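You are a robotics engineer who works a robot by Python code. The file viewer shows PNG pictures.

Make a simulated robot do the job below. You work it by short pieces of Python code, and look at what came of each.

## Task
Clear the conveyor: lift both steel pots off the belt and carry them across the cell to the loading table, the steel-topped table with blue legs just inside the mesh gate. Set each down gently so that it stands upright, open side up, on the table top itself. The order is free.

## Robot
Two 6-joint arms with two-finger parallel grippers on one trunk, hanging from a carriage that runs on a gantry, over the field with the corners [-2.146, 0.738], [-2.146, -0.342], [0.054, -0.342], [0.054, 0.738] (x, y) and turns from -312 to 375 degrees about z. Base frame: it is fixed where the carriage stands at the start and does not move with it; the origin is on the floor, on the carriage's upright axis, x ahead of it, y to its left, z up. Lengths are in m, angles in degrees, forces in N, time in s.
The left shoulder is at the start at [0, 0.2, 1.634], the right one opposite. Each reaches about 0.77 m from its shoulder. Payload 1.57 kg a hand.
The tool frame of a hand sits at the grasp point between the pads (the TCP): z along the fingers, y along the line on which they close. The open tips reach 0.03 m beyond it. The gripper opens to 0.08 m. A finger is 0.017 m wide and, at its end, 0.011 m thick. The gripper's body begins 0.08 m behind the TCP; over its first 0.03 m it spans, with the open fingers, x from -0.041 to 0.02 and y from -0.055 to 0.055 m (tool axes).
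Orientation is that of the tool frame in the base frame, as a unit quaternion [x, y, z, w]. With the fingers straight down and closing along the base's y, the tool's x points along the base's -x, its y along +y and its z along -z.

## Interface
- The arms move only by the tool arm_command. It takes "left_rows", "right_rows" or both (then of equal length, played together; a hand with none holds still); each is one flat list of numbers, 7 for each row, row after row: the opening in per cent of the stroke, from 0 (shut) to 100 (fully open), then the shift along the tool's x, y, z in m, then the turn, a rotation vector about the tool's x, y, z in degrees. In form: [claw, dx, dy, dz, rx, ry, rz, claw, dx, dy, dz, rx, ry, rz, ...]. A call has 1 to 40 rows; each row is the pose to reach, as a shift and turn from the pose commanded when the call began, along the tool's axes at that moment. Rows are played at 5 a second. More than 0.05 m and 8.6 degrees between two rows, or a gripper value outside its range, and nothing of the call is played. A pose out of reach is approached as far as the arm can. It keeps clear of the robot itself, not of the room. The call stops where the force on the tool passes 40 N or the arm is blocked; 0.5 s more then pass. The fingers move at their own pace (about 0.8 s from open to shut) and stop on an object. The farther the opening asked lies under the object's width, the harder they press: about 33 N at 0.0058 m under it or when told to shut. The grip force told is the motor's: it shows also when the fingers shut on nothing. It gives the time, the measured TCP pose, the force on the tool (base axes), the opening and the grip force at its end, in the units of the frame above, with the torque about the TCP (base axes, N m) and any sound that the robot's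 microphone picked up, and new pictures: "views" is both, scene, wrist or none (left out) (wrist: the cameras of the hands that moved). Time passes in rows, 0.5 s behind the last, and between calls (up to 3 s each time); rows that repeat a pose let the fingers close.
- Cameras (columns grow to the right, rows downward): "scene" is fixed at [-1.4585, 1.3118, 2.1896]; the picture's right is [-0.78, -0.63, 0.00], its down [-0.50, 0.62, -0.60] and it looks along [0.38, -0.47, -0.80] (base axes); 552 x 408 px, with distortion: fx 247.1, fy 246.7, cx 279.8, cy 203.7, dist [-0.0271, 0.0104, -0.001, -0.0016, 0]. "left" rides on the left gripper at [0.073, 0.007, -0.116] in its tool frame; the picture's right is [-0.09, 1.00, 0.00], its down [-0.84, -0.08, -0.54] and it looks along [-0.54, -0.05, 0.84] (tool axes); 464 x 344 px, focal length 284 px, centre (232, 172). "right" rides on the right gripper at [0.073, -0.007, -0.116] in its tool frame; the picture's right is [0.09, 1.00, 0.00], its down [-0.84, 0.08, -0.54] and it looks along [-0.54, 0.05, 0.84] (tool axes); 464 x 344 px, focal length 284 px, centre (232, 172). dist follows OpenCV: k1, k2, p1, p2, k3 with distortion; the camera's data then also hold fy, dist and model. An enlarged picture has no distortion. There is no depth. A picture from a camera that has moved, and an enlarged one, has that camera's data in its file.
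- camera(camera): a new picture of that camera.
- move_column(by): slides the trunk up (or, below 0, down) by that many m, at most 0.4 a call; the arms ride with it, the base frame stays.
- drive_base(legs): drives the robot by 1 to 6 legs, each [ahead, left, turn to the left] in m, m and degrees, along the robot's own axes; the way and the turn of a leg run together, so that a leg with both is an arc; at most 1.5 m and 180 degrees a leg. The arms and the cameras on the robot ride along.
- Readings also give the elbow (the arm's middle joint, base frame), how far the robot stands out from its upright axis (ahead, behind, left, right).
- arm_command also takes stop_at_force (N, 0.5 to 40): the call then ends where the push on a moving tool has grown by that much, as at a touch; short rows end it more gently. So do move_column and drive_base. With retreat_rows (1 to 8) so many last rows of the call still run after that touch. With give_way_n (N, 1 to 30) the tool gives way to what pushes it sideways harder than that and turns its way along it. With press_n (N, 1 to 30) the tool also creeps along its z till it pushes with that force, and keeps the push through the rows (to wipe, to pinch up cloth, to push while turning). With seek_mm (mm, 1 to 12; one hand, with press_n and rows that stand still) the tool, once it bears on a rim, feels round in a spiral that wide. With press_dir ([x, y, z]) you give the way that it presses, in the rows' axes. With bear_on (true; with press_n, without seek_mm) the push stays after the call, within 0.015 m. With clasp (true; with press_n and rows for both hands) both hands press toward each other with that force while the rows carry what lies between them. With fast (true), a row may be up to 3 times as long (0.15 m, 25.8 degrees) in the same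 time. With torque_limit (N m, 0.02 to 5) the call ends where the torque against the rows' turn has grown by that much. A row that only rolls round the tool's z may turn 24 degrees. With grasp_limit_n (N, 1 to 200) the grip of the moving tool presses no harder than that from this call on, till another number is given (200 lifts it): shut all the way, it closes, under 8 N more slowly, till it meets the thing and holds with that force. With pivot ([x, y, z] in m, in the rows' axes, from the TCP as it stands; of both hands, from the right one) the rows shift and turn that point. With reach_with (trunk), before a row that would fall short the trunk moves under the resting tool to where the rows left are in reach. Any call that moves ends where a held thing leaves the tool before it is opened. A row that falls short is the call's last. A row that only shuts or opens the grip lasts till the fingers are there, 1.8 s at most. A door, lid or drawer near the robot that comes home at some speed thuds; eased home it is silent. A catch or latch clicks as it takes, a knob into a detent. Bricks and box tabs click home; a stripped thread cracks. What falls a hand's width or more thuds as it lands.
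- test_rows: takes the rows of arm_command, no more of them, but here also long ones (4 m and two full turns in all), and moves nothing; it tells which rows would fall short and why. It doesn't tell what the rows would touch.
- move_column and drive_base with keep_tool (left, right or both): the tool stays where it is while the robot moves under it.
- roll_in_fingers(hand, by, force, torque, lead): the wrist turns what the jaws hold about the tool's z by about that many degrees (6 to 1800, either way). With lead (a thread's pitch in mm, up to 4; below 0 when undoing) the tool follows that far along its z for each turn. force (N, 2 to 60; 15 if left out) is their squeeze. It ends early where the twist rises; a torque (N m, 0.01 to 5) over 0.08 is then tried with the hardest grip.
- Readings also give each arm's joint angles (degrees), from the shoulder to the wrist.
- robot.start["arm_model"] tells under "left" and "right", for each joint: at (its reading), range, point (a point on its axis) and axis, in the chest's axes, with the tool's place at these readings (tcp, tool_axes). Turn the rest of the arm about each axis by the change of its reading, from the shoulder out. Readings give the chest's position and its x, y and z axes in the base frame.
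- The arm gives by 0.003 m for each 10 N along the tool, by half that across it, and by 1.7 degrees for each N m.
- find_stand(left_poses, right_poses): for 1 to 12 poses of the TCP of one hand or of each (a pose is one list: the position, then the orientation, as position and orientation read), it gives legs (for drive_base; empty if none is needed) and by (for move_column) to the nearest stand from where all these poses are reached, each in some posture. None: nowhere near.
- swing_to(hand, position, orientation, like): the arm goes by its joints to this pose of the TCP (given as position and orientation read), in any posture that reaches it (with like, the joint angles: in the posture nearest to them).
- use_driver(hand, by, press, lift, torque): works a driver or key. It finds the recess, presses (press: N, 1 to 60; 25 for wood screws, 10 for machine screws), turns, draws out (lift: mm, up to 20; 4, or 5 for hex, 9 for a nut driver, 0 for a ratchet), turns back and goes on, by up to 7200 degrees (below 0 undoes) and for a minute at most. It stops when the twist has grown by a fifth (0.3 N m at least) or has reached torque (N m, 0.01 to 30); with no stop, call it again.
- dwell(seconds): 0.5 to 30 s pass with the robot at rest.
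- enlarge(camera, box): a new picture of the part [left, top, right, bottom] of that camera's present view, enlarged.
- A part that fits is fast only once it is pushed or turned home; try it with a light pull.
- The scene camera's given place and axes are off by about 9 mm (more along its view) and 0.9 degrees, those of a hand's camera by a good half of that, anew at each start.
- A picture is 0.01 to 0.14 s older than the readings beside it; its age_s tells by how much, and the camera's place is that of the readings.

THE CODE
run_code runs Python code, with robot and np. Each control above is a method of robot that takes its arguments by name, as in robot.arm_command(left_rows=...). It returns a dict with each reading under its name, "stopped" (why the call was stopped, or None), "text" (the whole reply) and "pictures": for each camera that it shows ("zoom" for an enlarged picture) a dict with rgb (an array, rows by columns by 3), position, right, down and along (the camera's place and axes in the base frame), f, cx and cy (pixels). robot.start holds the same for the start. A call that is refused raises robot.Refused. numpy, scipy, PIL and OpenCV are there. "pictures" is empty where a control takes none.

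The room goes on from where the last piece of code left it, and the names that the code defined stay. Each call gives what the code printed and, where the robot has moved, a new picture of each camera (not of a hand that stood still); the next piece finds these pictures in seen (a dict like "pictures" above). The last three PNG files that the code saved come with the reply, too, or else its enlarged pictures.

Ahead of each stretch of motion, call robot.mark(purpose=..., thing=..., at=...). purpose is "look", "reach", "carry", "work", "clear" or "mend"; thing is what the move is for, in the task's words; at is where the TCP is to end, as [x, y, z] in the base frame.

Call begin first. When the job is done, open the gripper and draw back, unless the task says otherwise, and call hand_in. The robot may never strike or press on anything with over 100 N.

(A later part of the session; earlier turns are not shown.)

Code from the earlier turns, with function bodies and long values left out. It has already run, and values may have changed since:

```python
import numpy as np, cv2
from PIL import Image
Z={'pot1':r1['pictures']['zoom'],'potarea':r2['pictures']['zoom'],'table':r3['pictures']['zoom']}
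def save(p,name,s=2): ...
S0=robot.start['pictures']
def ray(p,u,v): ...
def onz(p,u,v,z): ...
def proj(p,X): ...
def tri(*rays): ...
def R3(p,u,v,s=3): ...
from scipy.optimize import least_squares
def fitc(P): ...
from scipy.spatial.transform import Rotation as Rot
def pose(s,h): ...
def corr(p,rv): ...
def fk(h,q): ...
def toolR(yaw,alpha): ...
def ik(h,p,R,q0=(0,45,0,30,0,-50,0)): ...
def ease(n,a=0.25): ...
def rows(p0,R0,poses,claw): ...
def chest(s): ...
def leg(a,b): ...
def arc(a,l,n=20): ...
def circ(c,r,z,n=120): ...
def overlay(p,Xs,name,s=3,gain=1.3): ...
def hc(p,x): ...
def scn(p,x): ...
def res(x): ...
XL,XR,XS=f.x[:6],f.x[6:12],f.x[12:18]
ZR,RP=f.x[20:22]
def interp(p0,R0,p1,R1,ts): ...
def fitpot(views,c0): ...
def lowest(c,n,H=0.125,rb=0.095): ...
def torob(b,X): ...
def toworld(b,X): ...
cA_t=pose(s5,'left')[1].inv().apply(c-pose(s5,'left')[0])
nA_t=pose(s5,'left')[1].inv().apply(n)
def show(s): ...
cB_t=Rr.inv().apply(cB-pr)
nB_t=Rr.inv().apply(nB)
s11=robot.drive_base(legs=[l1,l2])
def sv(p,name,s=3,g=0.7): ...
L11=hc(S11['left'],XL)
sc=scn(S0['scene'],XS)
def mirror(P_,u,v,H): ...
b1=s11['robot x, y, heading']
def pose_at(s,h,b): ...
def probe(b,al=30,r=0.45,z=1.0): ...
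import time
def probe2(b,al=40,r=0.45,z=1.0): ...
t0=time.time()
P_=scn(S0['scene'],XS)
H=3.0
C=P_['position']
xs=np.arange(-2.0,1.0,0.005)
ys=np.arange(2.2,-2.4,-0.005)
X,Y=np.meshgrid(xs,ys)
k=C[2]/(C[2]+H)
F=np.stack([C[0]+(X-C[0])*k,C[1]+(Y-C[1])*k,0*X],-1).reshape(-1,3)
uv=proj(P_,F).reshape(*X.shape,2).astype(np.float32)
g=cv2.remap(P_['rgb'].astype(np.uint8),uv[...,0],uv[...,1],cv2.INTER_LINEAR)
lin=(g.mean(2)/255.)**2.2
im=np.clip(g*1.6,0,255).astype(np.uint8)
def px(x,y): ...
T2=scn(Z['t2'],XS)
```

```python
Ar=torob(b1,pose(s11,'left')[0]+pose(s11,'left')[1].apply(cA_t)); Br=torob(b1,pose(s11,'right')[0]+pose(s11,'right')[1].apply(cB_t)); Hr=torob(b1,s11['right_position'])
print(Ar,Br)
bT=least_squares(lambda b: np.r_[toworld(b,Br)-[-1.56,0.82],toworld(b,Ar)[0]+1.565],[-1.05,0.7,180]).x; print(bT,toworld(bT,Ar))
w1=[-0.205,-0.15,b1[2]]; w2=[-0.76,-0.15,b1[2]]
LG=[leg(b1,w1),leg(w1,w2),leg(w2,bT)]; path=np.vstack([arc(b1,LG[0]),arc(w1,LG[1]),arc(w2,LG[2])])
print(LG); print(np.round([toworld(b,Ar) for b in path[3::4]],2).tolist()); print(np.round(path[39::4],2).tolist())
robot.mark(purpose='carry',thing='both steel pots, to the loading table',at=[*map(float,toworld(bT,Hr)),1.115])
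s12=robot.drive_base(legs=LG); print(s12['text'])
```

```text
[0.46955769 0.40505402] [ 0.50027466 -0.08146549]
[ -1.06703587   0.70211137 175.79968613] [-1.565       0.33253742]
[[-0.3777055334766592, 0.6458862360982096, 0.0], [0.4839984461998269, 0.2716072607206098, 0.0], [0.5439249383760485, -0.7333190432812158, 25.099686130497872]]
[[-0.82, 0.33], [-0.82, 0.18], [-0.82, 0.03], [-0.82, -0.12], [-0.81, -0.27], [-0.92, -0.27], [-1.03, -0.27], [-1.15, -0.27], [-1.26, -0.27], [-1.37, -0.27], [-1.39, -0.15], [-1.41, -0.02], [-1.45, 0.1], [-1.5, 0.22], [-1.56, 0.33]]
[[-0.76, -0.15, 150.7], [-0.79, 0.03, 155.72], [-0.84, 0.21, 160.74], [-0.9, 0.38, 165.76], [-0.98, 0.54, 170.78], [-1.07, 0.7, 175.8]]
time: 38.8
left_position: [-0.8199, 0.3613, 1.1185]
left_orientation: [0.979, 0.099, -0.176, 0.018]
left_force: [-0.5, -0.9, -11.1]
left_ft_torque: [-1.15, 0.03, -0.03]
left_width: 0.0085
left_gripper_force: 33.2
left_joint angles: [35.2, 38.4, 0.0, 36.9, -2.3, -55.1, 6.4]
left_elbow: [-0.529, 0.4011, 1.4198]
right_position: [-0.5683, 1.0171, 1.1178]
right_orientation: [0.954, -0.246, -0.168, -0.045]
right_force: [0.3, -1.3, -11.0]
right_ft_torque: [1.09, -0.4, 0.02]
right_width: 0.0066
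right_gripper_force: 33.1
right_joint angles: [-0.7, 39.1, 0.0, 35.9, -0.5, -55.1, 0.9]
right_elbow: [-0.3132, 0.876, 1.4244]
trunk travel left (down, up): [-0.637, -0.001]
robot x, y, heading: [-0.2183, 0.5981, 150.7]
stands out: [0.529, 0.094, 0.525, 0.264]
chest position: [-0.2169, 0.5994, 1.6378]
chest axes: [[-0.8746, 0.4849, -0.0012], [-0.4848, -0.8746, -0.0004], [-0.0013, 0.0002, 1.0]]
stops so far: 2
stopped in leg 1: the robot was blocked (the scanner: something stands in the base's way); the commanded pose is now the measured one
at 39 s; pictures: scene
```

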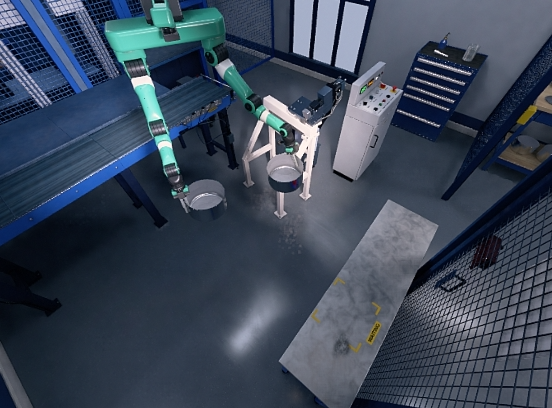

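```python
b1=s12['robot x, y, heading']; w0=[-0.115,0.57,b1[2]]
robot.mark(purpose='mend',thing='both steel pots: back off from the blocked way',at=[*map(float,toworld(w0,Hr)),1.115])
s13=robot.drive_base(legs=[leg(b1,w0)]); show(s13); print(s13['time'])
```

```text
stopped: None | left_position: [-0.7171, 0.3332, 1.1169] | left_force: [-0.2, 0.0, -11.5] | left_ft_torque: [-1.17, 0.06, 0.0] | left_width: 0.0085 | left_gripper_force: 33.3 | right_position: [-0.4677, 0.9917, 1.1195] | right_orientation: [0.954, -0.245, -0.168, -0.044] | right_force: [0.9, 0.3, -12.0] | right_ft_torque: [1.12, -0.36, -0.01] | right_width: 0.0066 | right_gripper_force: 32.6 | robot x, y, heading: [-0.1146, 0.5718, 151.1] | chest position: [-0.1131, 0.5734, 1.6374] | trunk travel left (down, up): [-0.637, -0.001]
40.3
at 40 s; pictures: scene, right, left
```

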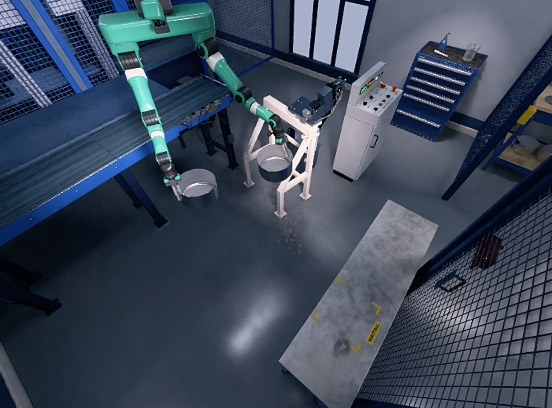

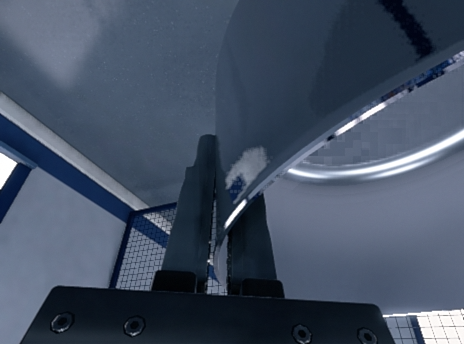

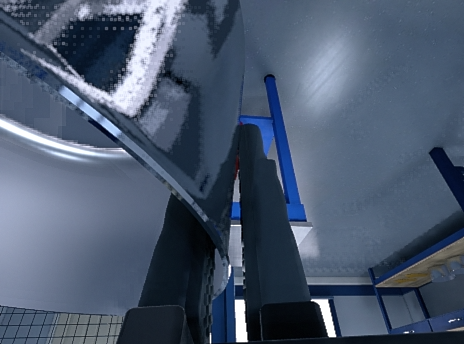

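```python
b2=s13['robot x, y, heading']
w1=[-0.115,-0.17,128]; w2=[-0.80,-0.17,140]
LG=[leg(b2,w1),leg(w1,w2),leg(w2,bT)]; path=np.vstack([arc(b2,LG[0]),arc(w1,LG[1]),arc(w2,LG[2])])
print(LG); print(np.round([toworld(b,Ar) for b in path[3::4]],2).tolist()); print(np.round(path[3::4],2).tolist())
robot.mark(purpose='carry',thing='both steel pots, to the loading table',at=[*map(float,toworld(bT,Hr)),1.115])
s14=robot.drive_base(legs=LG); print(s14['text'])
```

```text
[[-0.48423672192534606, 0.5685919953889159, -23.099999999999994], [0.4767117944527107, 0.4936495140972814, 12.000000000000002], [0.5849974742358952, -0.7192115097657275, 35.79968613049786]]
[[-0.71, 0.35], [-0.7, 0.25], [-0.7, 0.15], [-0.71, 0.05], [-0.72, -0.05], [-0.86, -0.06], [-1.01, -0.08], [-1.14, -0.11], [-1.28, -0.14], [-1.42, -0.18], [-1.42, -0.07], [-1.44, 0.04], [-1.47, 0.14], [-1.51, 0.24], [-1.56, 0.33]]
[[-0.09, 0.42, 146.48], [-0.08, 0.28, 141.86], [-0.08, 0.13, 137.24], [-0.09, -0.02, 132.62], [-0.12, -0.17, 128.0], [-0.25, -0.16, 130.4], [-0.39, -0.15, 132.8], [-0.53, -0.15, 135.2], [-0.66, -0.16, 137.6], [-0.8, -0.17, 140.0], [-0.81, 0.02, 147.16], [-0.84, 0.2, 154.32], [-0.89, 0.37, 161.48], [-0.97, 0.54, 168.64], [-1.07, 0.7, 175.8]]
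time: 52.4
left_position: [-1.5308, 0.2345, 1.118]
left_orientation: [0.938, 0.302, -0.165, 0.052]
left_force: [-0.1, 0.3, -11.7]
left_ft_torque: [-1.09, -0.42, -0.01]
left_width: 0.0085
left_gripper_force: 33.0
left_joint angles: [35.5, 38.8, 0.0, 36.0, -2.0, -54.9, 6.0]
left_elbow: [-1.2824, 0.3907, 1.4253]
right_position: [-1.5714, 0.9389, 1.1182]
right_orientation: [0.984, -0.041, -0.173, -0.01]
right_force: [0.6, -0.4, -11.0]
right_ft_torque: [1.18, 0.09, -0.02]
right_width: 0.0066
right_gripper_force: 33.1
right_joint angles: [-0.5, 39.2, 0.0, 35.5, -0.4, -54.8, 0.6]
right_elbow: [-1.2786, 0.9132, 1.4269]
trunk travel left (down, up): [-0.638, -0.002]
robot x, y, heading: [-1.0772, 0.6962, 175.2]
stands out: [0.529, 0.094, 0.526, 0.263]
chest position: [-1.0795, 0.6975, 1.6388]
chest axes: [[-0.9964, 0.0844, -0.0013], [-0.0844, -0.9964, -0.0003], [-0.0013, -0.0002, 1.0]]
stops so far: 2
at 52 s; pictures: scene, right, left
```

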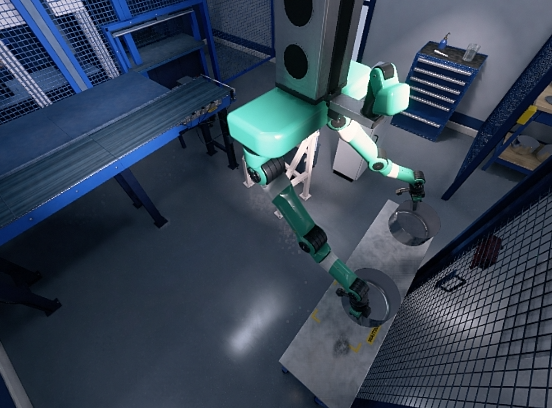

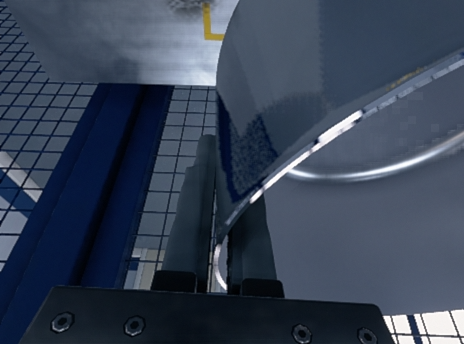

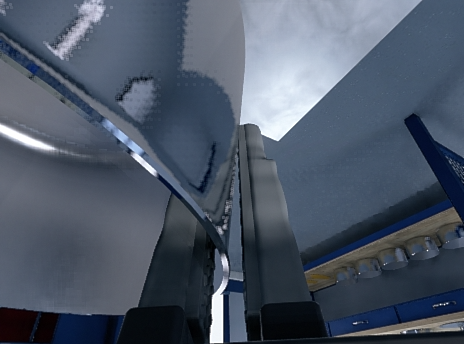

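```python
S14=dict(seen); sv(S14['left'],'l14.png',g=0.85); sv(S14['right'],'r14.png',g=0.8)
z=robot.enlarge(camera='scene',box=[270,170,490,400]); Z['s14']=z['pictures']['zoom']; sv(Z['s14'],'s14.png',g=0.8)
```

```text
at 52 s; pictures: l14.png, r14.png, s14.png
```

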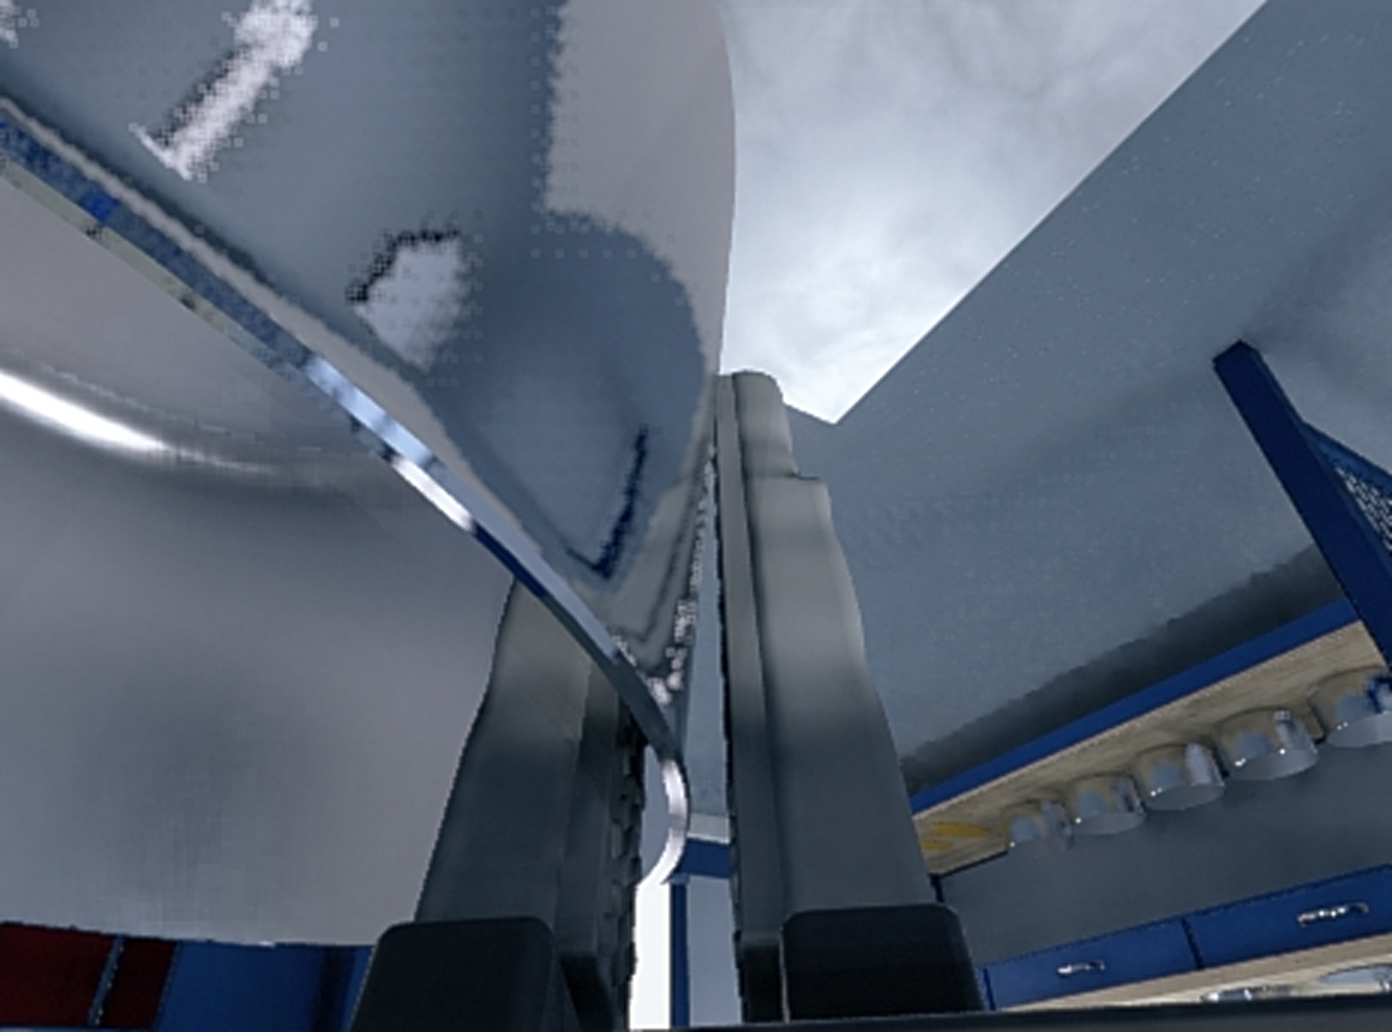

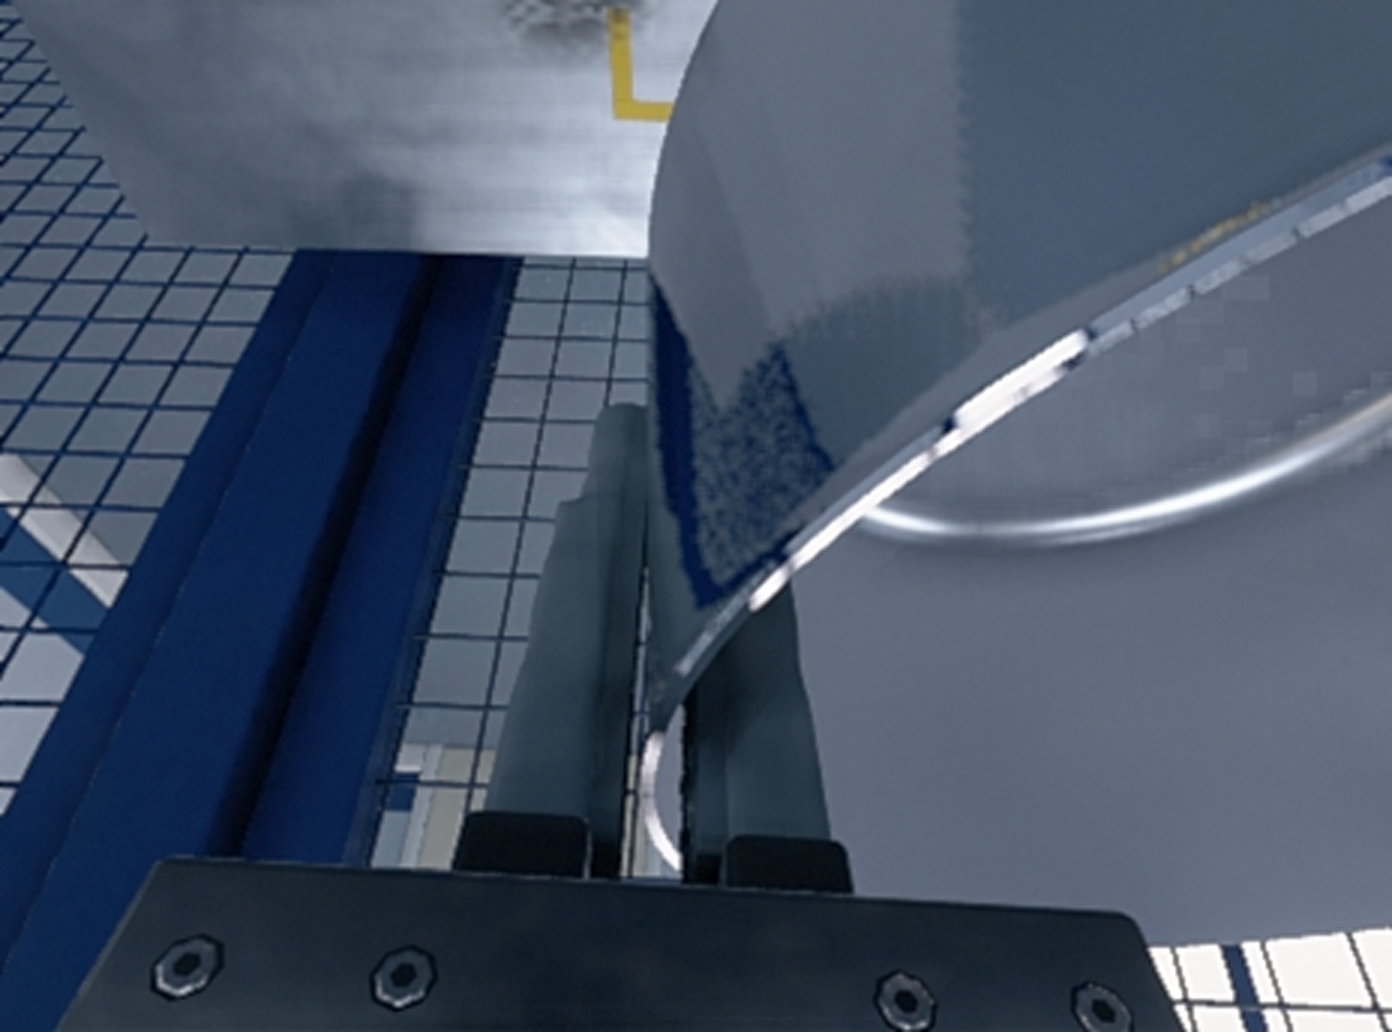

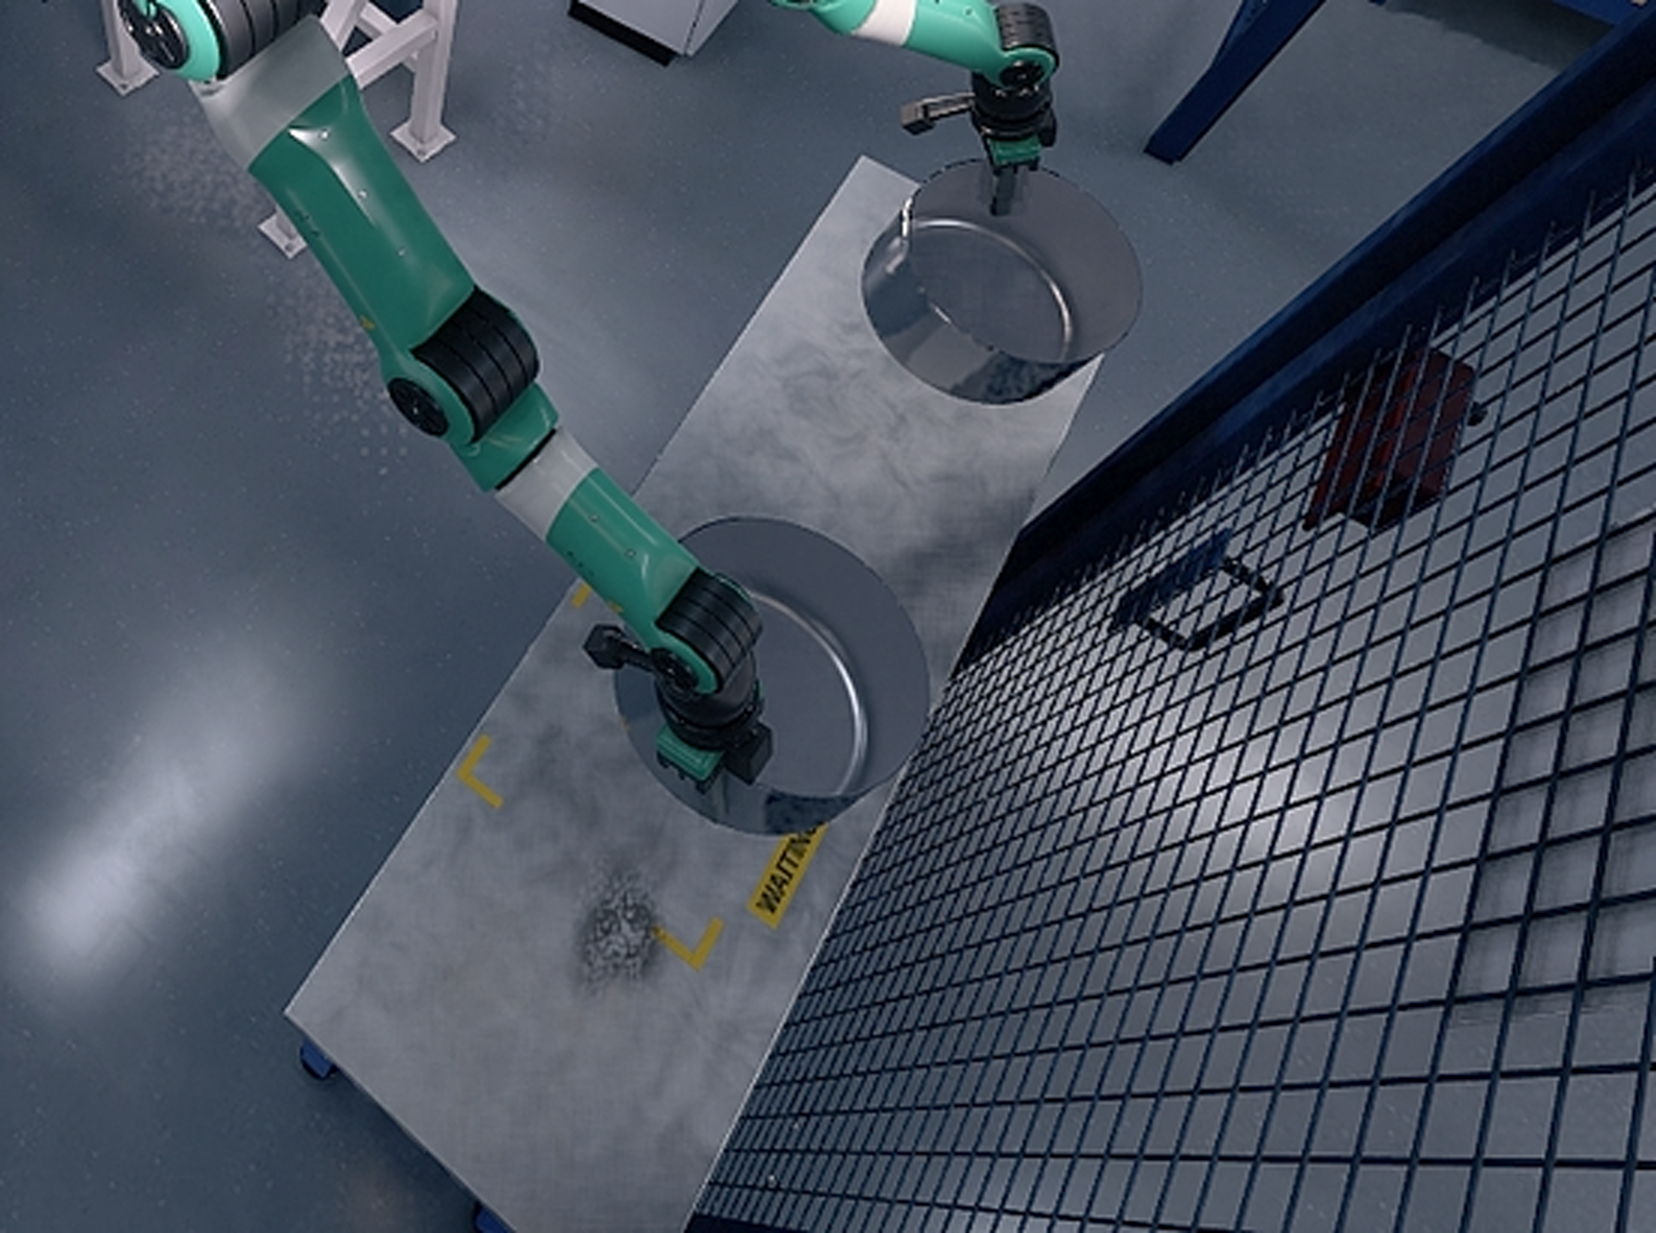

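```python
L14,R14=hc(S14['left'],XL),hc(S14['right'],XR); T1=scn(Z['t1'],XS); Tt=scn(Z['table'],XS)
print('far -y corner',tri(R3(L14,835,423),R3(sc,1315,676)),tri(R3(L14,835,423),ray(Tt,350,84)))
print('near -y corner',tri(R3(L11,1008,632),ray(Tt,261,36.5)))
print('mark corner',tri(R3(R14,614,119),R3(T1,1013,735)))
print('mark inner',tri(R3(R14,634,101),R3(T1,1006,708)))
for zt in (0.79,0.81,0.83):
    print(zt,'R far edge',[np.round(onz(R14,u/3,v/3,zt)[:2],3).tolist() for u,v in [(152,246),(640,258)]],'L',[np.round(onz(L14,u/3,v/3,zt)[:2],3).tolist() for u,v in [(835,423),(1265,0)]])
POT={}
for h,ct,nt in (('left',cA_t,nA_t),('right',cB_t,nB_t)):
    p,R=pose(s14,h); POT[h]=(p+R.apply(ct),R.apply(nt)); print(h,POT[h],np.degrees(np.arccos(POT[h][1][2])),'low',lowest(*POT[h]),'base centre',POT[h][0]-0.125*POT[h][1])
Zs=scn(Z['s14'],XS)
def circ3(c,n,r,m=60):
    a=np.cross(n,[1,0,0]); a/=np.linalg.norm(a); b=np.cross(n,a); t=np.linspace(0,2*np.pi,m,endpoint=False)
    return c+r*(np.outer(np.cos(t),a)+np.outer(np.sin(t),b))
overlay(Zs,[circ3(*POT[h],RP) for h in POT]+[circ(POT[h][0]-0.125*POT[h][1],0.1,0.81,30) for h in POT],'ov.png')
```

```text
far -y corner (array([-1.73729989e+00, -1.12973276e-03,  8.28873178e-01]), [0.0054062913041987865, 0.005406291304198674]) (array([-1.74285675, -0.00595899,  0.8203169 ]), [0.0039276908777373205, 0.0039276908777374385])
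near -y corner (array([-1.3887287 , -0.00865118,  0.8149975 ]), [0.00773307776727455, 0.00773307776727446])
mark corner (array([-1.6641246 ,  0.98073008,  0.82274825]), [0.004143924748017823, 0.004143924748018183])
mark inner (array([-1.65520316,  0.97132643,  0.82269345]), [0.0037577809939946397, 0.003757780993994308])
0.79 R far edge [[-1.762, 1.263], [-1.76, 0.978]] L [[-1.764, -0.025], [-1.457, -0.025]]
0.81 R far edge [[-1.747, 1.247], [-1.745, 0.976]] L [[-1.748, -0.009], [-1.457, -0.01]]
0.83 R far edge [[-1.732, 1.231], [-1.731, 0.974]] L [[-1.732, 0.006], [-1.456, 0.006]]
left (array([-1.57995171,  0.33414883,  1.14841804]), array([-0.07398149,  0.08254968,  0.99383715])) 6.3643136941304315 low [-1.63371648  0.39414038  1.01365765] base centre [-1.57070402  0.32383012  1.0241884 ]
right (array([-1.57024807,  0.82822089,  1.15469667]), array([ 0.02985115, -0.07427225,  0.99679112])) 4.591244085965315 low [-1.53866555  0.74964082  1.02249335] base centre [-1.57397947  0.83750492  1.03009778]
at 52 s; pictures: ov.png
```

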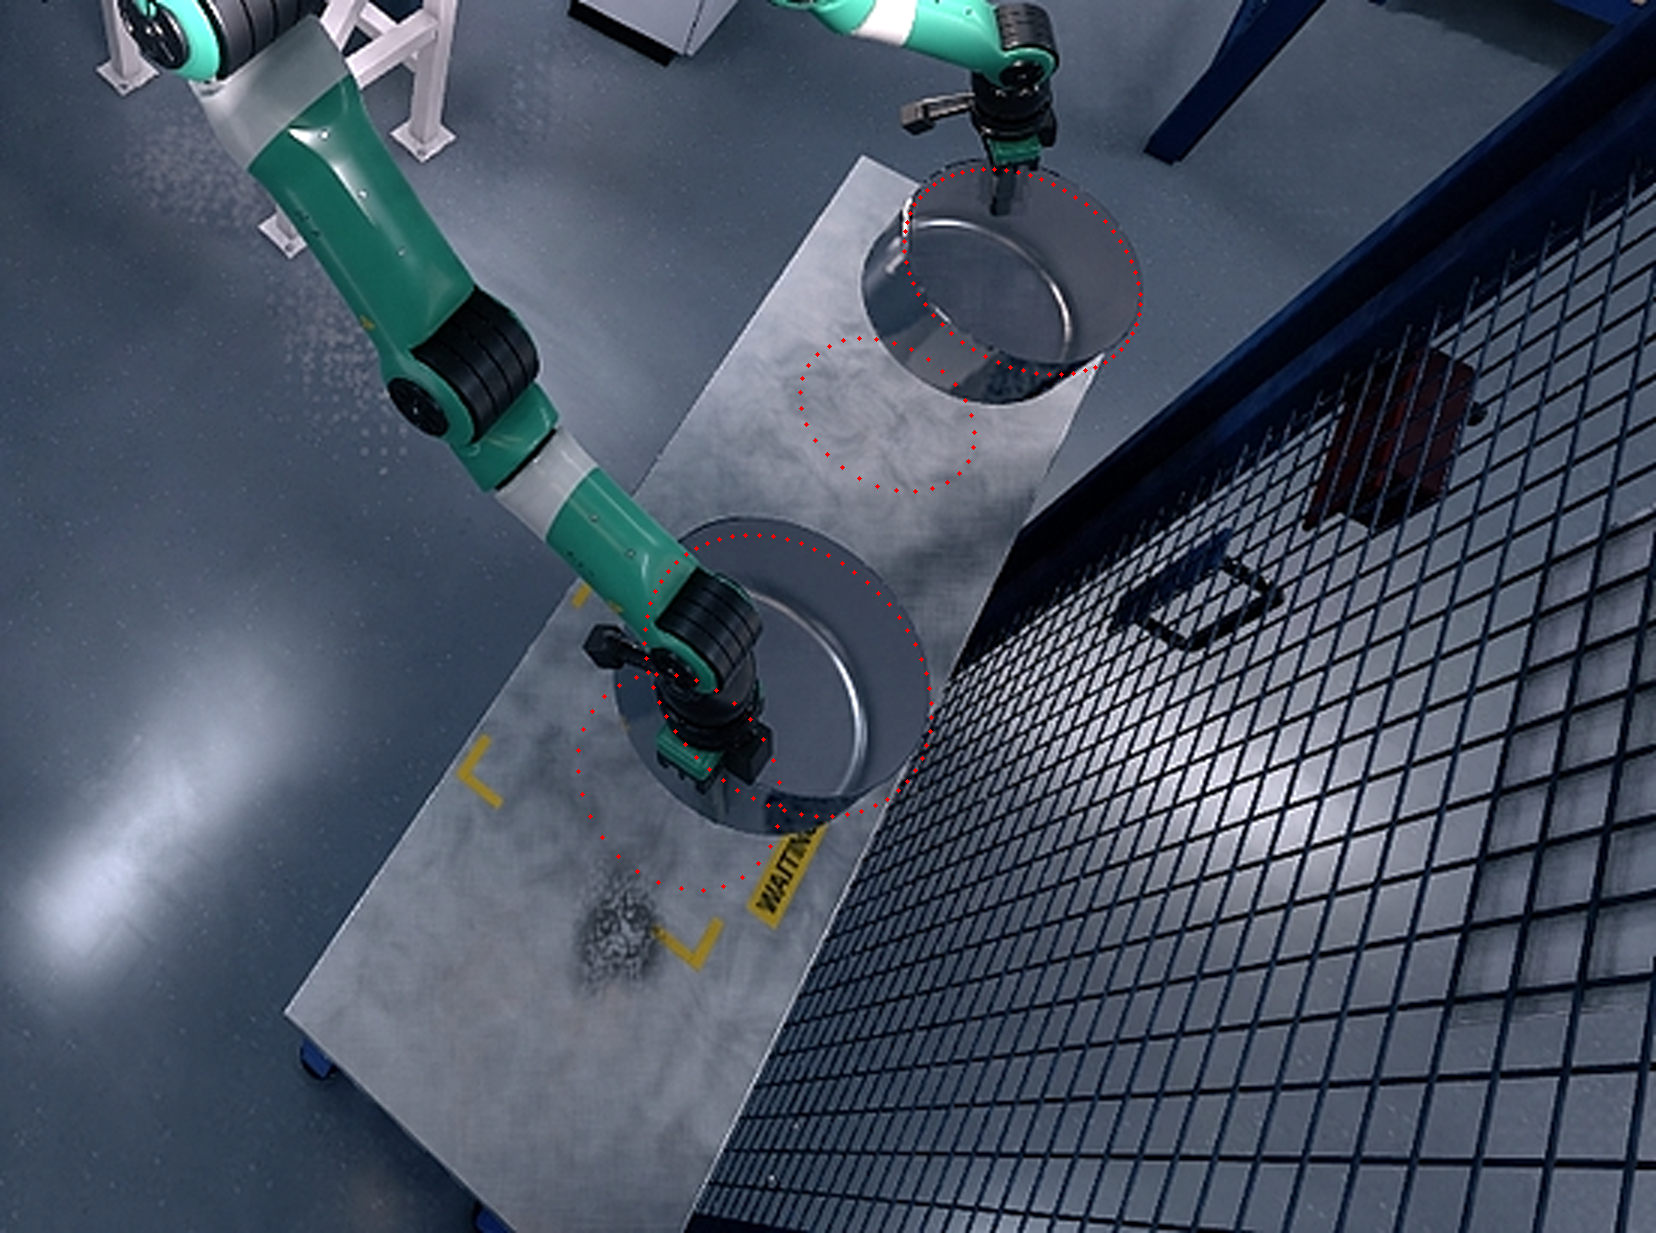

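```python
robot.mark(purpose='carry',thing='both steel pots, down onto the loading table',at=[-1.571,0.945,0.902])
s15=robot.move_column(by=-0.165); show(s15)
def levelpose(s,h,ct,nt,zb,keep=0.8):
    p,R=pose(s,h); c=p+R.apply(ct); n=R.apply(nt); b=c-0.125*n
    ax=np.cross(n,[0,0,1.]); a=np.arcsin(np.linalg.norm(ax)); ax/=np.linalg.norm(ax)
    D=Rot.from_rotvec(ax*(a-np.radians(keep)))
    p1=p.copy(); b1_=p+D.apply(b-p); p1[2]+=zb-b1_[2]
    return p1,D*R,b
for zb in (0.855,0.845,0.835,0.82,0.81):
    RW={}
    for h,ct,nt in (('left',cA_t,nA_t),('right',cB_t,nB_t)):
        p1,R1,b=levelpose(s15,h,ct,nt,zb); RW[h]=rows(*pose(s15,h),interp(*pose(s15,h),p1,R1,ease(6)),0)
    print(zb,np.round(RW['left'][-6:],3),np.round(RW['right'][-6:],3),robot.test_rows(left_rows=RW['left'],right_rows=RW['right'])['text'])
```

```text
stopped: None | left_position: [-1.5303, 0.2343, 0.9541] | left_force: [-0.5, -0.8, -10.8] | left_ft_torque: [-1.1, -0.43, 0.0] | left_width: 0.0085 | left_gripper_force: 33.1 | right_position: [-1.5718, 0.9383, 0.9543] | right_orientation: [0.984, -0.041, -0.173, -0.01] | right_force: [0.2, -0.5, -10.6] | right_ft_torque: [1.13, 0.15, 0.02] | right_width: 0.0066 | right_gripper_force: 33.2 | robot x, y, heading: [-1.0774, 0.6964, 175.2] | chest position: [-1.0796, 0.7005, 1.4745] | trunk travel left (down, up): [-0.473, 0.163]
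0.855 [ 5.000e-03  0.000e+00  1.400e-02  5.257e+00 -4.610e-01 -1.921e+00] [ 0.006  0.     0.016 -3.186  1.705  1.147] right hand would fall short: row 5, 6 (row 5: the arm is stretched; short by 0.005 m and 1.0 degrees; no clear posture reaches the last pose from here; with reach_with the robot looks for a place from which the rows are in reach)
0.845 [ 0.008  0.     0.023  5.257 -0.461 -1.921] [ 0.009  0.     0.026 -3.186  1.705  1.147] left hand would fall short: row 5, 6 (row 5: the arm is stretched; short by 0.004 m and 1.0 degrees; no clear posture reaches the last pose from here; with reach_with the robot looks for a place from which the rows are in reach)
right hand would fall short: row 4, 5, 6 (row 4: the arm is stretched; short by 0.006 m and 1.0 degrees; no clear posture reaches the last pose from here; with reach_with the robot looks for a place from which the rows are in reach)
0.835 [ 0.012  0.     0.033  5.257 -0.461 -1.921] [ 0.013  0.     0.035 -3.186  1.705  1.147] left hand would fall short: row 4, 5, 6 (row 4: the arm is stretched; short by 0.006 m and 1.0 degrees; no clear posture reaches the last pose from here; with reach_with the robot looks for a place from which the rows are in reach)
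right hand would fall short: row 3, 4, 5, 6 (row 3: the arm is stretched; short by 0.005 m and 0.0 degrees; no clear posture reaches the last pose from here; with reach_with the robot looks for a place from which the rows are in reach)
0.82 [ 0.017  0.     0.047  5.257 -0.461 -1.921] [ 0.018  0.     0.049 -3.186  1.705  1.147] left hand would fall short: row 3, 4, 5, 6 (row 3: the arm is stretched; short by 0.007 m and 1.0 degrees; the last pose is in reach with the trunk moved by -0.05 m; with reach_with the robot looks for a place from which the rows are in reach)
right hand would fall short: row 3, 4, 5, 6 (row 3: the arm is stretched; short by 0.012 m and 1.0 degrees; the last pose is in reach with the trunk moved by -0.05 m; with reach_with the robot looks for a place from which the rows are in reach)
0.81 [ 0.021  0.     0.056  5.257 -0.461 -1.921] [ 0.021  0.     0.059 -3.186  1.705  1.147] left hand would fall short: row 3, 4, 5, 6 (row 3: the arm is stretched; short by 0.012 m and 1.0 degrees; the last pose is in reach with the trunk moved by -0.05 m; with reach_with the robot looks for a place from which the rows are in reach)
right hand would fall short: row 2, 3, 4, 5, 6 (row 2: the arm is stretched; short by 0.004 m and 0.0 degrees; no clear posture reaches the last pose from here; with reach_with the robot looks for a place from which the rows are in reach)
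at 55 s; pictures: scene, right, left
```

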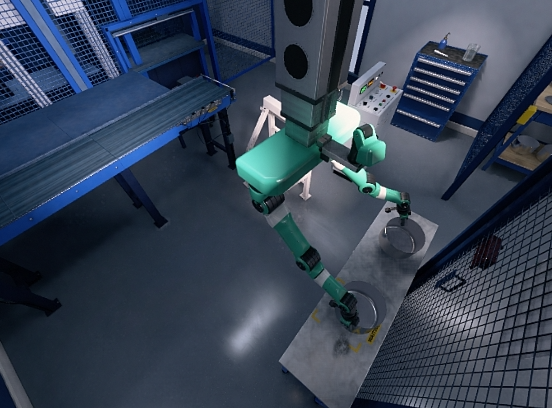

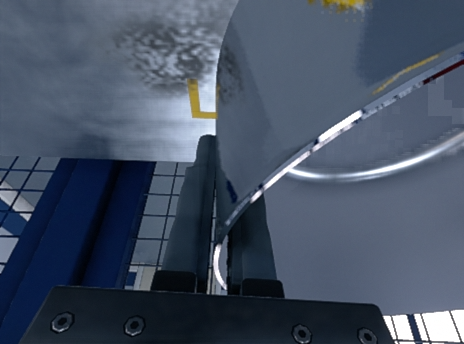

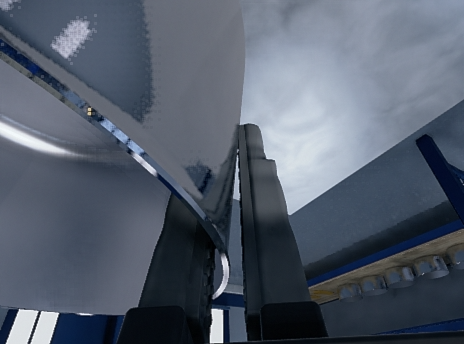

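```python
cp,cR=chest(s15); RW={}; zb=0.855
print(tri(R3(hc(seen['right'],XR),191.5*3,118*3),R3(R14,614,119)))
for h,ct,nt in (('left',cA_t,nA_t),('right',cB_t,nB_t)):
    p1,R1,b=levelpose(s15,h,ct,nt,zb)
    fw=R1.apply([0,0,1.]); fw[2]=0; fw/=np.linalg.norm(fw)
    print(h,'now',ik(h,cR.inv().apply(pose(s15,h)[0]-cp),cR.inv()*pose(s15,h)[1],s15[h+'_joint angles']),s15[h+'_joint angles'])
    for back in (0,0.005,0.01,0.015,0.02):
        q,e=ik(h,cR.inv().apply(p1-back*fw-cp),cR.inv()*R1,s15[h+'_joint angles']); print(h,back,q,e,np.round(p1-back*fw+R1.apply(ct),3))
```

```text
(array([-1.66739413,  0.98450023,  0.81049298]), [0.0005550405399279874, 0.0005550405399281559])
left now (array([ 35.8,  38.2,   0. ,  37.2,  -1.9, -55.4,   5.6]), np.float64(0.0)) [35.5, 38.5, 0.0, 36.6, -2.1, -55.2, 6.0]
left 0 [ 38.5  41.1   0.   27.    6.2 -47.4  -0.3] 0.0 [-1.577  0.331  0.98 ]
left 0.005 [ 38.6  38.1   0.   33.1   6.  -50.5  -0. ] 0.0 [-1.573  0.333  0.98 ]
left 0.01 [ 38.8  35.8   0.   37.6   5.9 -52.8   0.1] 0.0 [-1.568  0.335  0.98 ]
left 0.015 [ 38.9  33.8   0.   41.4   5.8 -54.6   0.1] 0.0 [-1.563  0.337  0.98 ]
left 0.02 [ 39.1  32.1   0.   44.7   5.8 -56.2   0.1] 0.0 [-1.559  0.338  0.98 ]
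right now (array([ -0.7,  38.7,   0. ,  36.3,  -0.6, -55.1,   0.9]), np.float64(0.0)) [-0.5, 38.9, 0.0, 36.1, -0.5, -55.1, 0.7]
right 0 [  0.9  47.2   0.   14.4   4.7 -42.9  -3.3] 3.98 [-1.572  0.83   0.98 ]
right 0.005 [  1.   47.    0.   14.4   4.8 -43.2  -3.5] 0.54 [-1.567  0.83   0.98 ]
right 0.01 [  1.2  41.1   0.   27.2   4.3 -50.1  -2.9] 0.0 [-1.562  0.831  0.98 ]
right 0.015 [  1.3  38.2   0.   33.3   4.2 -53.3  -2.7] 0.0 [-1.557  0.831  0.98 ]
right 0.02 [  1.4  35.9   0.   37.8   4.1 -55.5  -2.7] 0.0 [-1.552  0.832  0.98 ]
at 55 s; pictures: none, as the robot has not moved
```

```python
for h,ct,nt,back in (('left',cA_t,nA_t,0.006),('right',cB_t,nB_t,0.013)):
    p1,R1,b=levelpose(s15,h,ct,nt,zb)
    fw=R1.apply([0,0,1.]); fw[2]=0; fw/=np.linalg.norm(fw)
    RW[h]=rows(*pose(s15,h),interp(*pose(s15,h),p1-back*fw,R1,ease(4)),0)
t=robot.test_rows(left_rows=RW['left'],right_rows=RW['right']); print(t['text'])
def pots(s):
    for h,ct,nt in (('left',cA_t,nA_t),('right',cB_t,nB_t)):
        p,R=pose(s,h); c_,n_=p+R.apply(ct),R.apply(nt); print(h,'base',np.round(c_-0.125*n_,4),'n',np.round(n_,3),'tilt',round(np.degrees(np.arccos(n_[2])),1))
if 'every row is in reach' in t['text']:
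    s16=robot.arm_command(left_rows=RW['left'],right_rows=RW['right']); show(s16); pots(s16)
    if s16['stopped'] is None:
        s17=robot.move_column(by=-0.055,stop_at_force=4); print(s17['text']); pots(s17)
```

```text
every row is in reach
stopped: None | left_position: [-1.5268, 0.2368, 0.9386] | left_force: [0.1, 0.0, -11.1] | left_ft_torque: [-1.13, -0.44, -0.01] | left_width: 0.0085 | left_gripper_force: 32.7 | right_position: [-1.5604, 0.9379, 0.937] | right_orientation: [0.986, -0.045, -0.159, 0.021] | right_force: [-0.7, -0.5, -10.9] | right_ft_torque: [1.18, 0.15, 0.01] | right_width: 0.0066 | right_gripper_force: 33.2 | robot x, y, heading: [-1.0773, 0.6964, 175.2] | chest position: [-1.0793, 0.7005, 1.4745] | trunk travel left (down, up): [-0.473, 0.163]
left base [-1.5723  0.333   0.8547] n [-0.008  0.007  1.   ] tilt 0.6
right base [-1.5605  0.8311  0.8555] n [ 0.004 -0.011  1.   ] tilt 0.7
time: 60.8
left_position: [-1.5258, 0.2377, 0.8904]
left_orientation: [0.933, 0.307, -0.186, -0.001]
left_force: [0.3, -0.3, -10.2]
left_ft_torque: [-1.08, -0.45, 0.01]
left_width: 0.0089
left_gripper_force: 33.0
left_joint angles: [38.8, 38.4, 0.0, 32.5, 7.4, -50.4, -1.2]
left_elbow: [-1.277, 0.3819, 1.2068]
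right_position: [-1.5609, 0.9381, 0.888]
right_orientation: [0.986, -0.045, -0.16, 0.019]
right_force: [0.1, 0.7, -10.8]
right_ft_torque: [1.15, 0.09, -0.05]
right_width: 0.0066
right_gripper_force: 33.1
right_joint angles: [1.2, 40.2, 0.0, 29.5, 4.3, -51.4, -2.9]
right_elbow: [-1.2817, 0.9245, 1.213]
trunk travel left (down, up): [-0.424, 0.212]
robot x, y, heading: [-1.0774, 0.6964, 175.2]
stands out: [0.517, 0.094, 0.53, 0.264]
chest position: [-1.0789, 0.7, 1.4255]
chest axes: [[-0.9964, 0.0844, -0.0011], [-0.0844, -0.9964, -0.0003], [-0.0011, -0.0002, 1.0]]
stops so far: 2
stopped: the force on the tool changed by as much as was asked; the commanded pose is now the measured one
left base [-1.5715  0.3351  0.808 ] n [-0.    -0.005  1.   ] tilt 0.3
right base [-1.5612  0.8316  0.8061] n [ 0.006 -0.015  1.   ] tilt 0.9
at 61 s; pictures: scene, right, left
```

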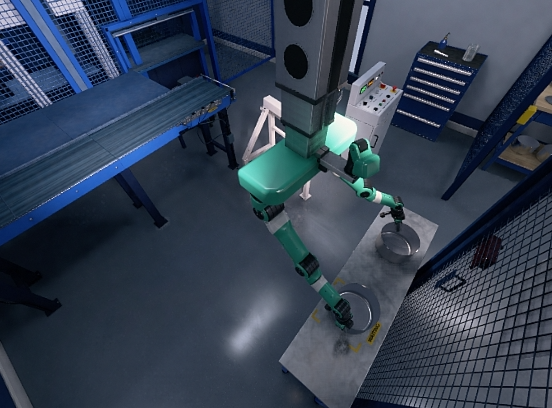

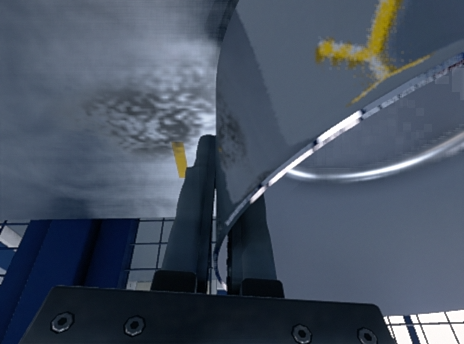

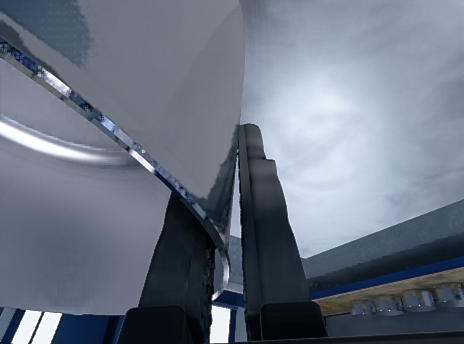

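```python
s18=robot.move_column(by=-0.004); show(s18); pots(s18)
```

```text
stopped: None | left_position: [-1.5276, 0.2359, 0.8904] | left_force: [1.3, 2.5, -1.5] | left_ft_torque: [-0.84, -0.55, -0.03] | left_width: 0.0089 | left_gripper_force: 33.3 | right_position: [-1.5611, 0.9391, 0.886] | right_orientation: [0.985, -0.045, -0.164, 0.025] | right_force: [0.3, 0.4, -7.2] | right_ft_torque: [0.9, 0.45, -0.03] | right_width: 0.0063 | right_gripper_force: 33.2 | robot x, y, heading: [-1.0773, 0.6965, 175.2] | chest position: [-1.0786, 0.6989, 1.4216] | trunk travel left (down, up): [-0.42, 0.216]
left base [-1.5735  0.3336  0.8084] n [ 0.001 -0.009  1.   ] tilt 0.5
right base [-1.562   0.8317  0.8053] n [ 0.015 -0.003  1.   ] tilt 0.9
at 62 s; pictures: scene
```

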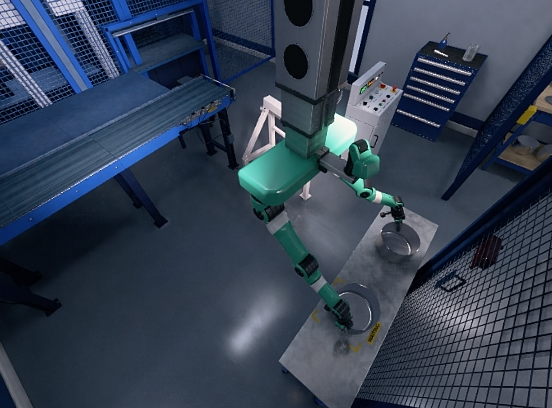

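```python
pr,Rr=pose(s18,'right'); pl,Rl=pose(s18,'left')
cl=[0,0,12,22,45,72,100]
rr=rows(pr,Rr,[(pr-[0,0,0.002],Rr)]*7,cl); rl=rows(pl,Rl,[(pl,Rl)]*7,cl)
robot.mark(purpose='clear',thing='both steel pots',at=[float(pr[0]),float(pr[1]),1.04])
s19=robot.arm_command(left_rows=rl,right_rows=rr); print(s19['text'])
```

```text
time: 64.9
left_position: [-1.5263, 0.2361, 0.8875]
left_orientation: [0.933, 0.307, -0.186, 0.001]
left_force: [0.7, -0.6, 0.3]
left_mean force: [0.28, 0.17, 0.25]
left_ft_torque: [0.01, -0.01, 0.0]
left_width: 0.0798
left_gripper_force: 0.1
left_joint angles: [38.9, 37.8, 0.0, 33.7, 7.2, -51.0, -1.1]
left_elbow: [-1.2704, 0.3807, 1.2018]
right_position: [-1.5609, 0.9406, 0.8817]
right_orientation: [0.986, -0.044, -0.162, 0.021]
right_force: [-0.8, 0.4, -0.3]
right_mean force: [0.13, 0.15, 0.04]
right_ft_torque: [0.02, -0.01, 0.02]
right_width: 0.0801
right_gripper_force: 0.0
right_joint angles: [1.6, 40.2, 0.0, 28.4, 4.8, -50.4, -3.9]
right_elbow: [-1.2835, 0.9262, 1.2121]
left joints allow a turn about the tool's z of: [170.0, -170.0]
right joints allow a turn about the tool's z of: [170.0, -160.0]
trunk travel left (down, up): [-0.42, 0.216]
robot x, y, heading: [-1.0773, 0.6964, 175.2]
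stands out: [0.517, 0.094, 0.547, 0.264]
chest position: [-1.0799, 0.6992, 1.4215]
chest axes: [[-0.9964, 0.0844, 0.0], [-0.0844, -0.9964, 0.0], [0.0, 0.0, 1.0]]
stops so far: 2
at 65 s; pictures: scene, right, left
```

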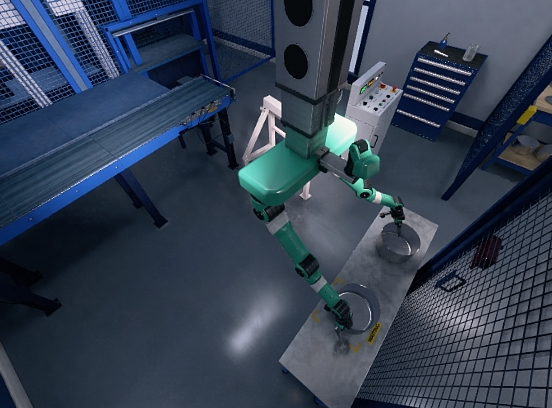

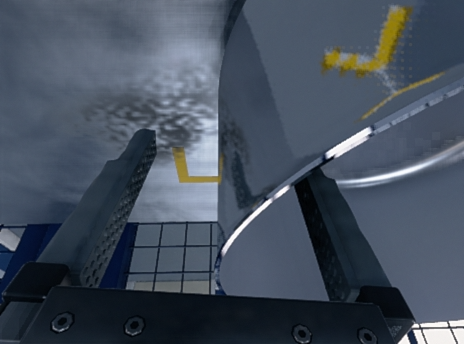

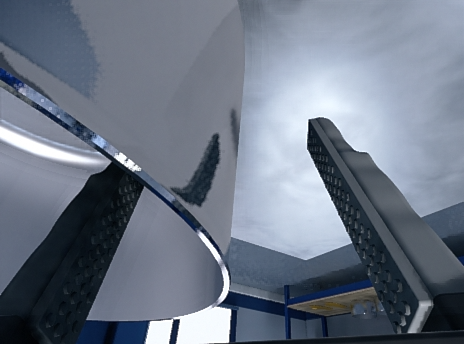

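```python
robot.mark(purpose='clear',thing='both steel pots',at=[-1.561,0.941,1.082])
s20=robot.move_column(by=0.20); print(s20['text'])
z=robot.enlarge(camera='scene',box=[300,185,460,360]); Z['end']=z['pictures']['zoom']; sv(Z['end'],'end.png',s=2,g=0.8)
z=robot.enlarge(camera='scene',box=[0,50,250,235]); sv(z['pictures']['zoom'],'belt.png',s=2,g=0.8)
```

```text
time: 67.9
left_position: [-1.5254, 0.2369, 1.0859]
left_orientation: [0.933, 0.308, -0.186, 0.0]
left_force: [0.7, 0.6, -0.4]
left_ft_torque: [0.02, 0.02, 0.01]
left_width: 0.0798
left_gripper_force: 0.1
left_joint angles: [38.9, 37.4, 0.0, 34.7, 7.2, -51.7, -1.0]
left_elbow: [-1.2692, 0.3836, 1.399]
right_position: [-1.5604, 0.9398, 1.0827]
right_orientation: [0.986, -0.044, -0.162, 0.021]
right_force: [0.6, 0.5, -0.4]
right_ft_torque: [0.03, -0.01, 0.03]
right_width: 0.0801
right_gripper_force: 0.0
right_joint angles: [1.6, 39.4, 0.0, 30.7, 4.7, -51.8, -3.7]
right_elbow: [-1.279, 0.9226, 1.4048]
trunk travel left (down, up): [-0.62, 0.016]
robot x, y, heading: [-1.0773, 0.6964, 175.2]
stands out: [0.517, 0.094, 0.546, 0.264]
chest position: [-1.0799, 0.6986, 1.6197]
chest axes: [[-0.9964, 0.0844, 0.0], [-0.0844, -0.9964, 0.0], [0.0, 0.0, 1.0]]
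stops so far: 2
at 68 s; pictures: scene, right, left, end.png, belt.png
```

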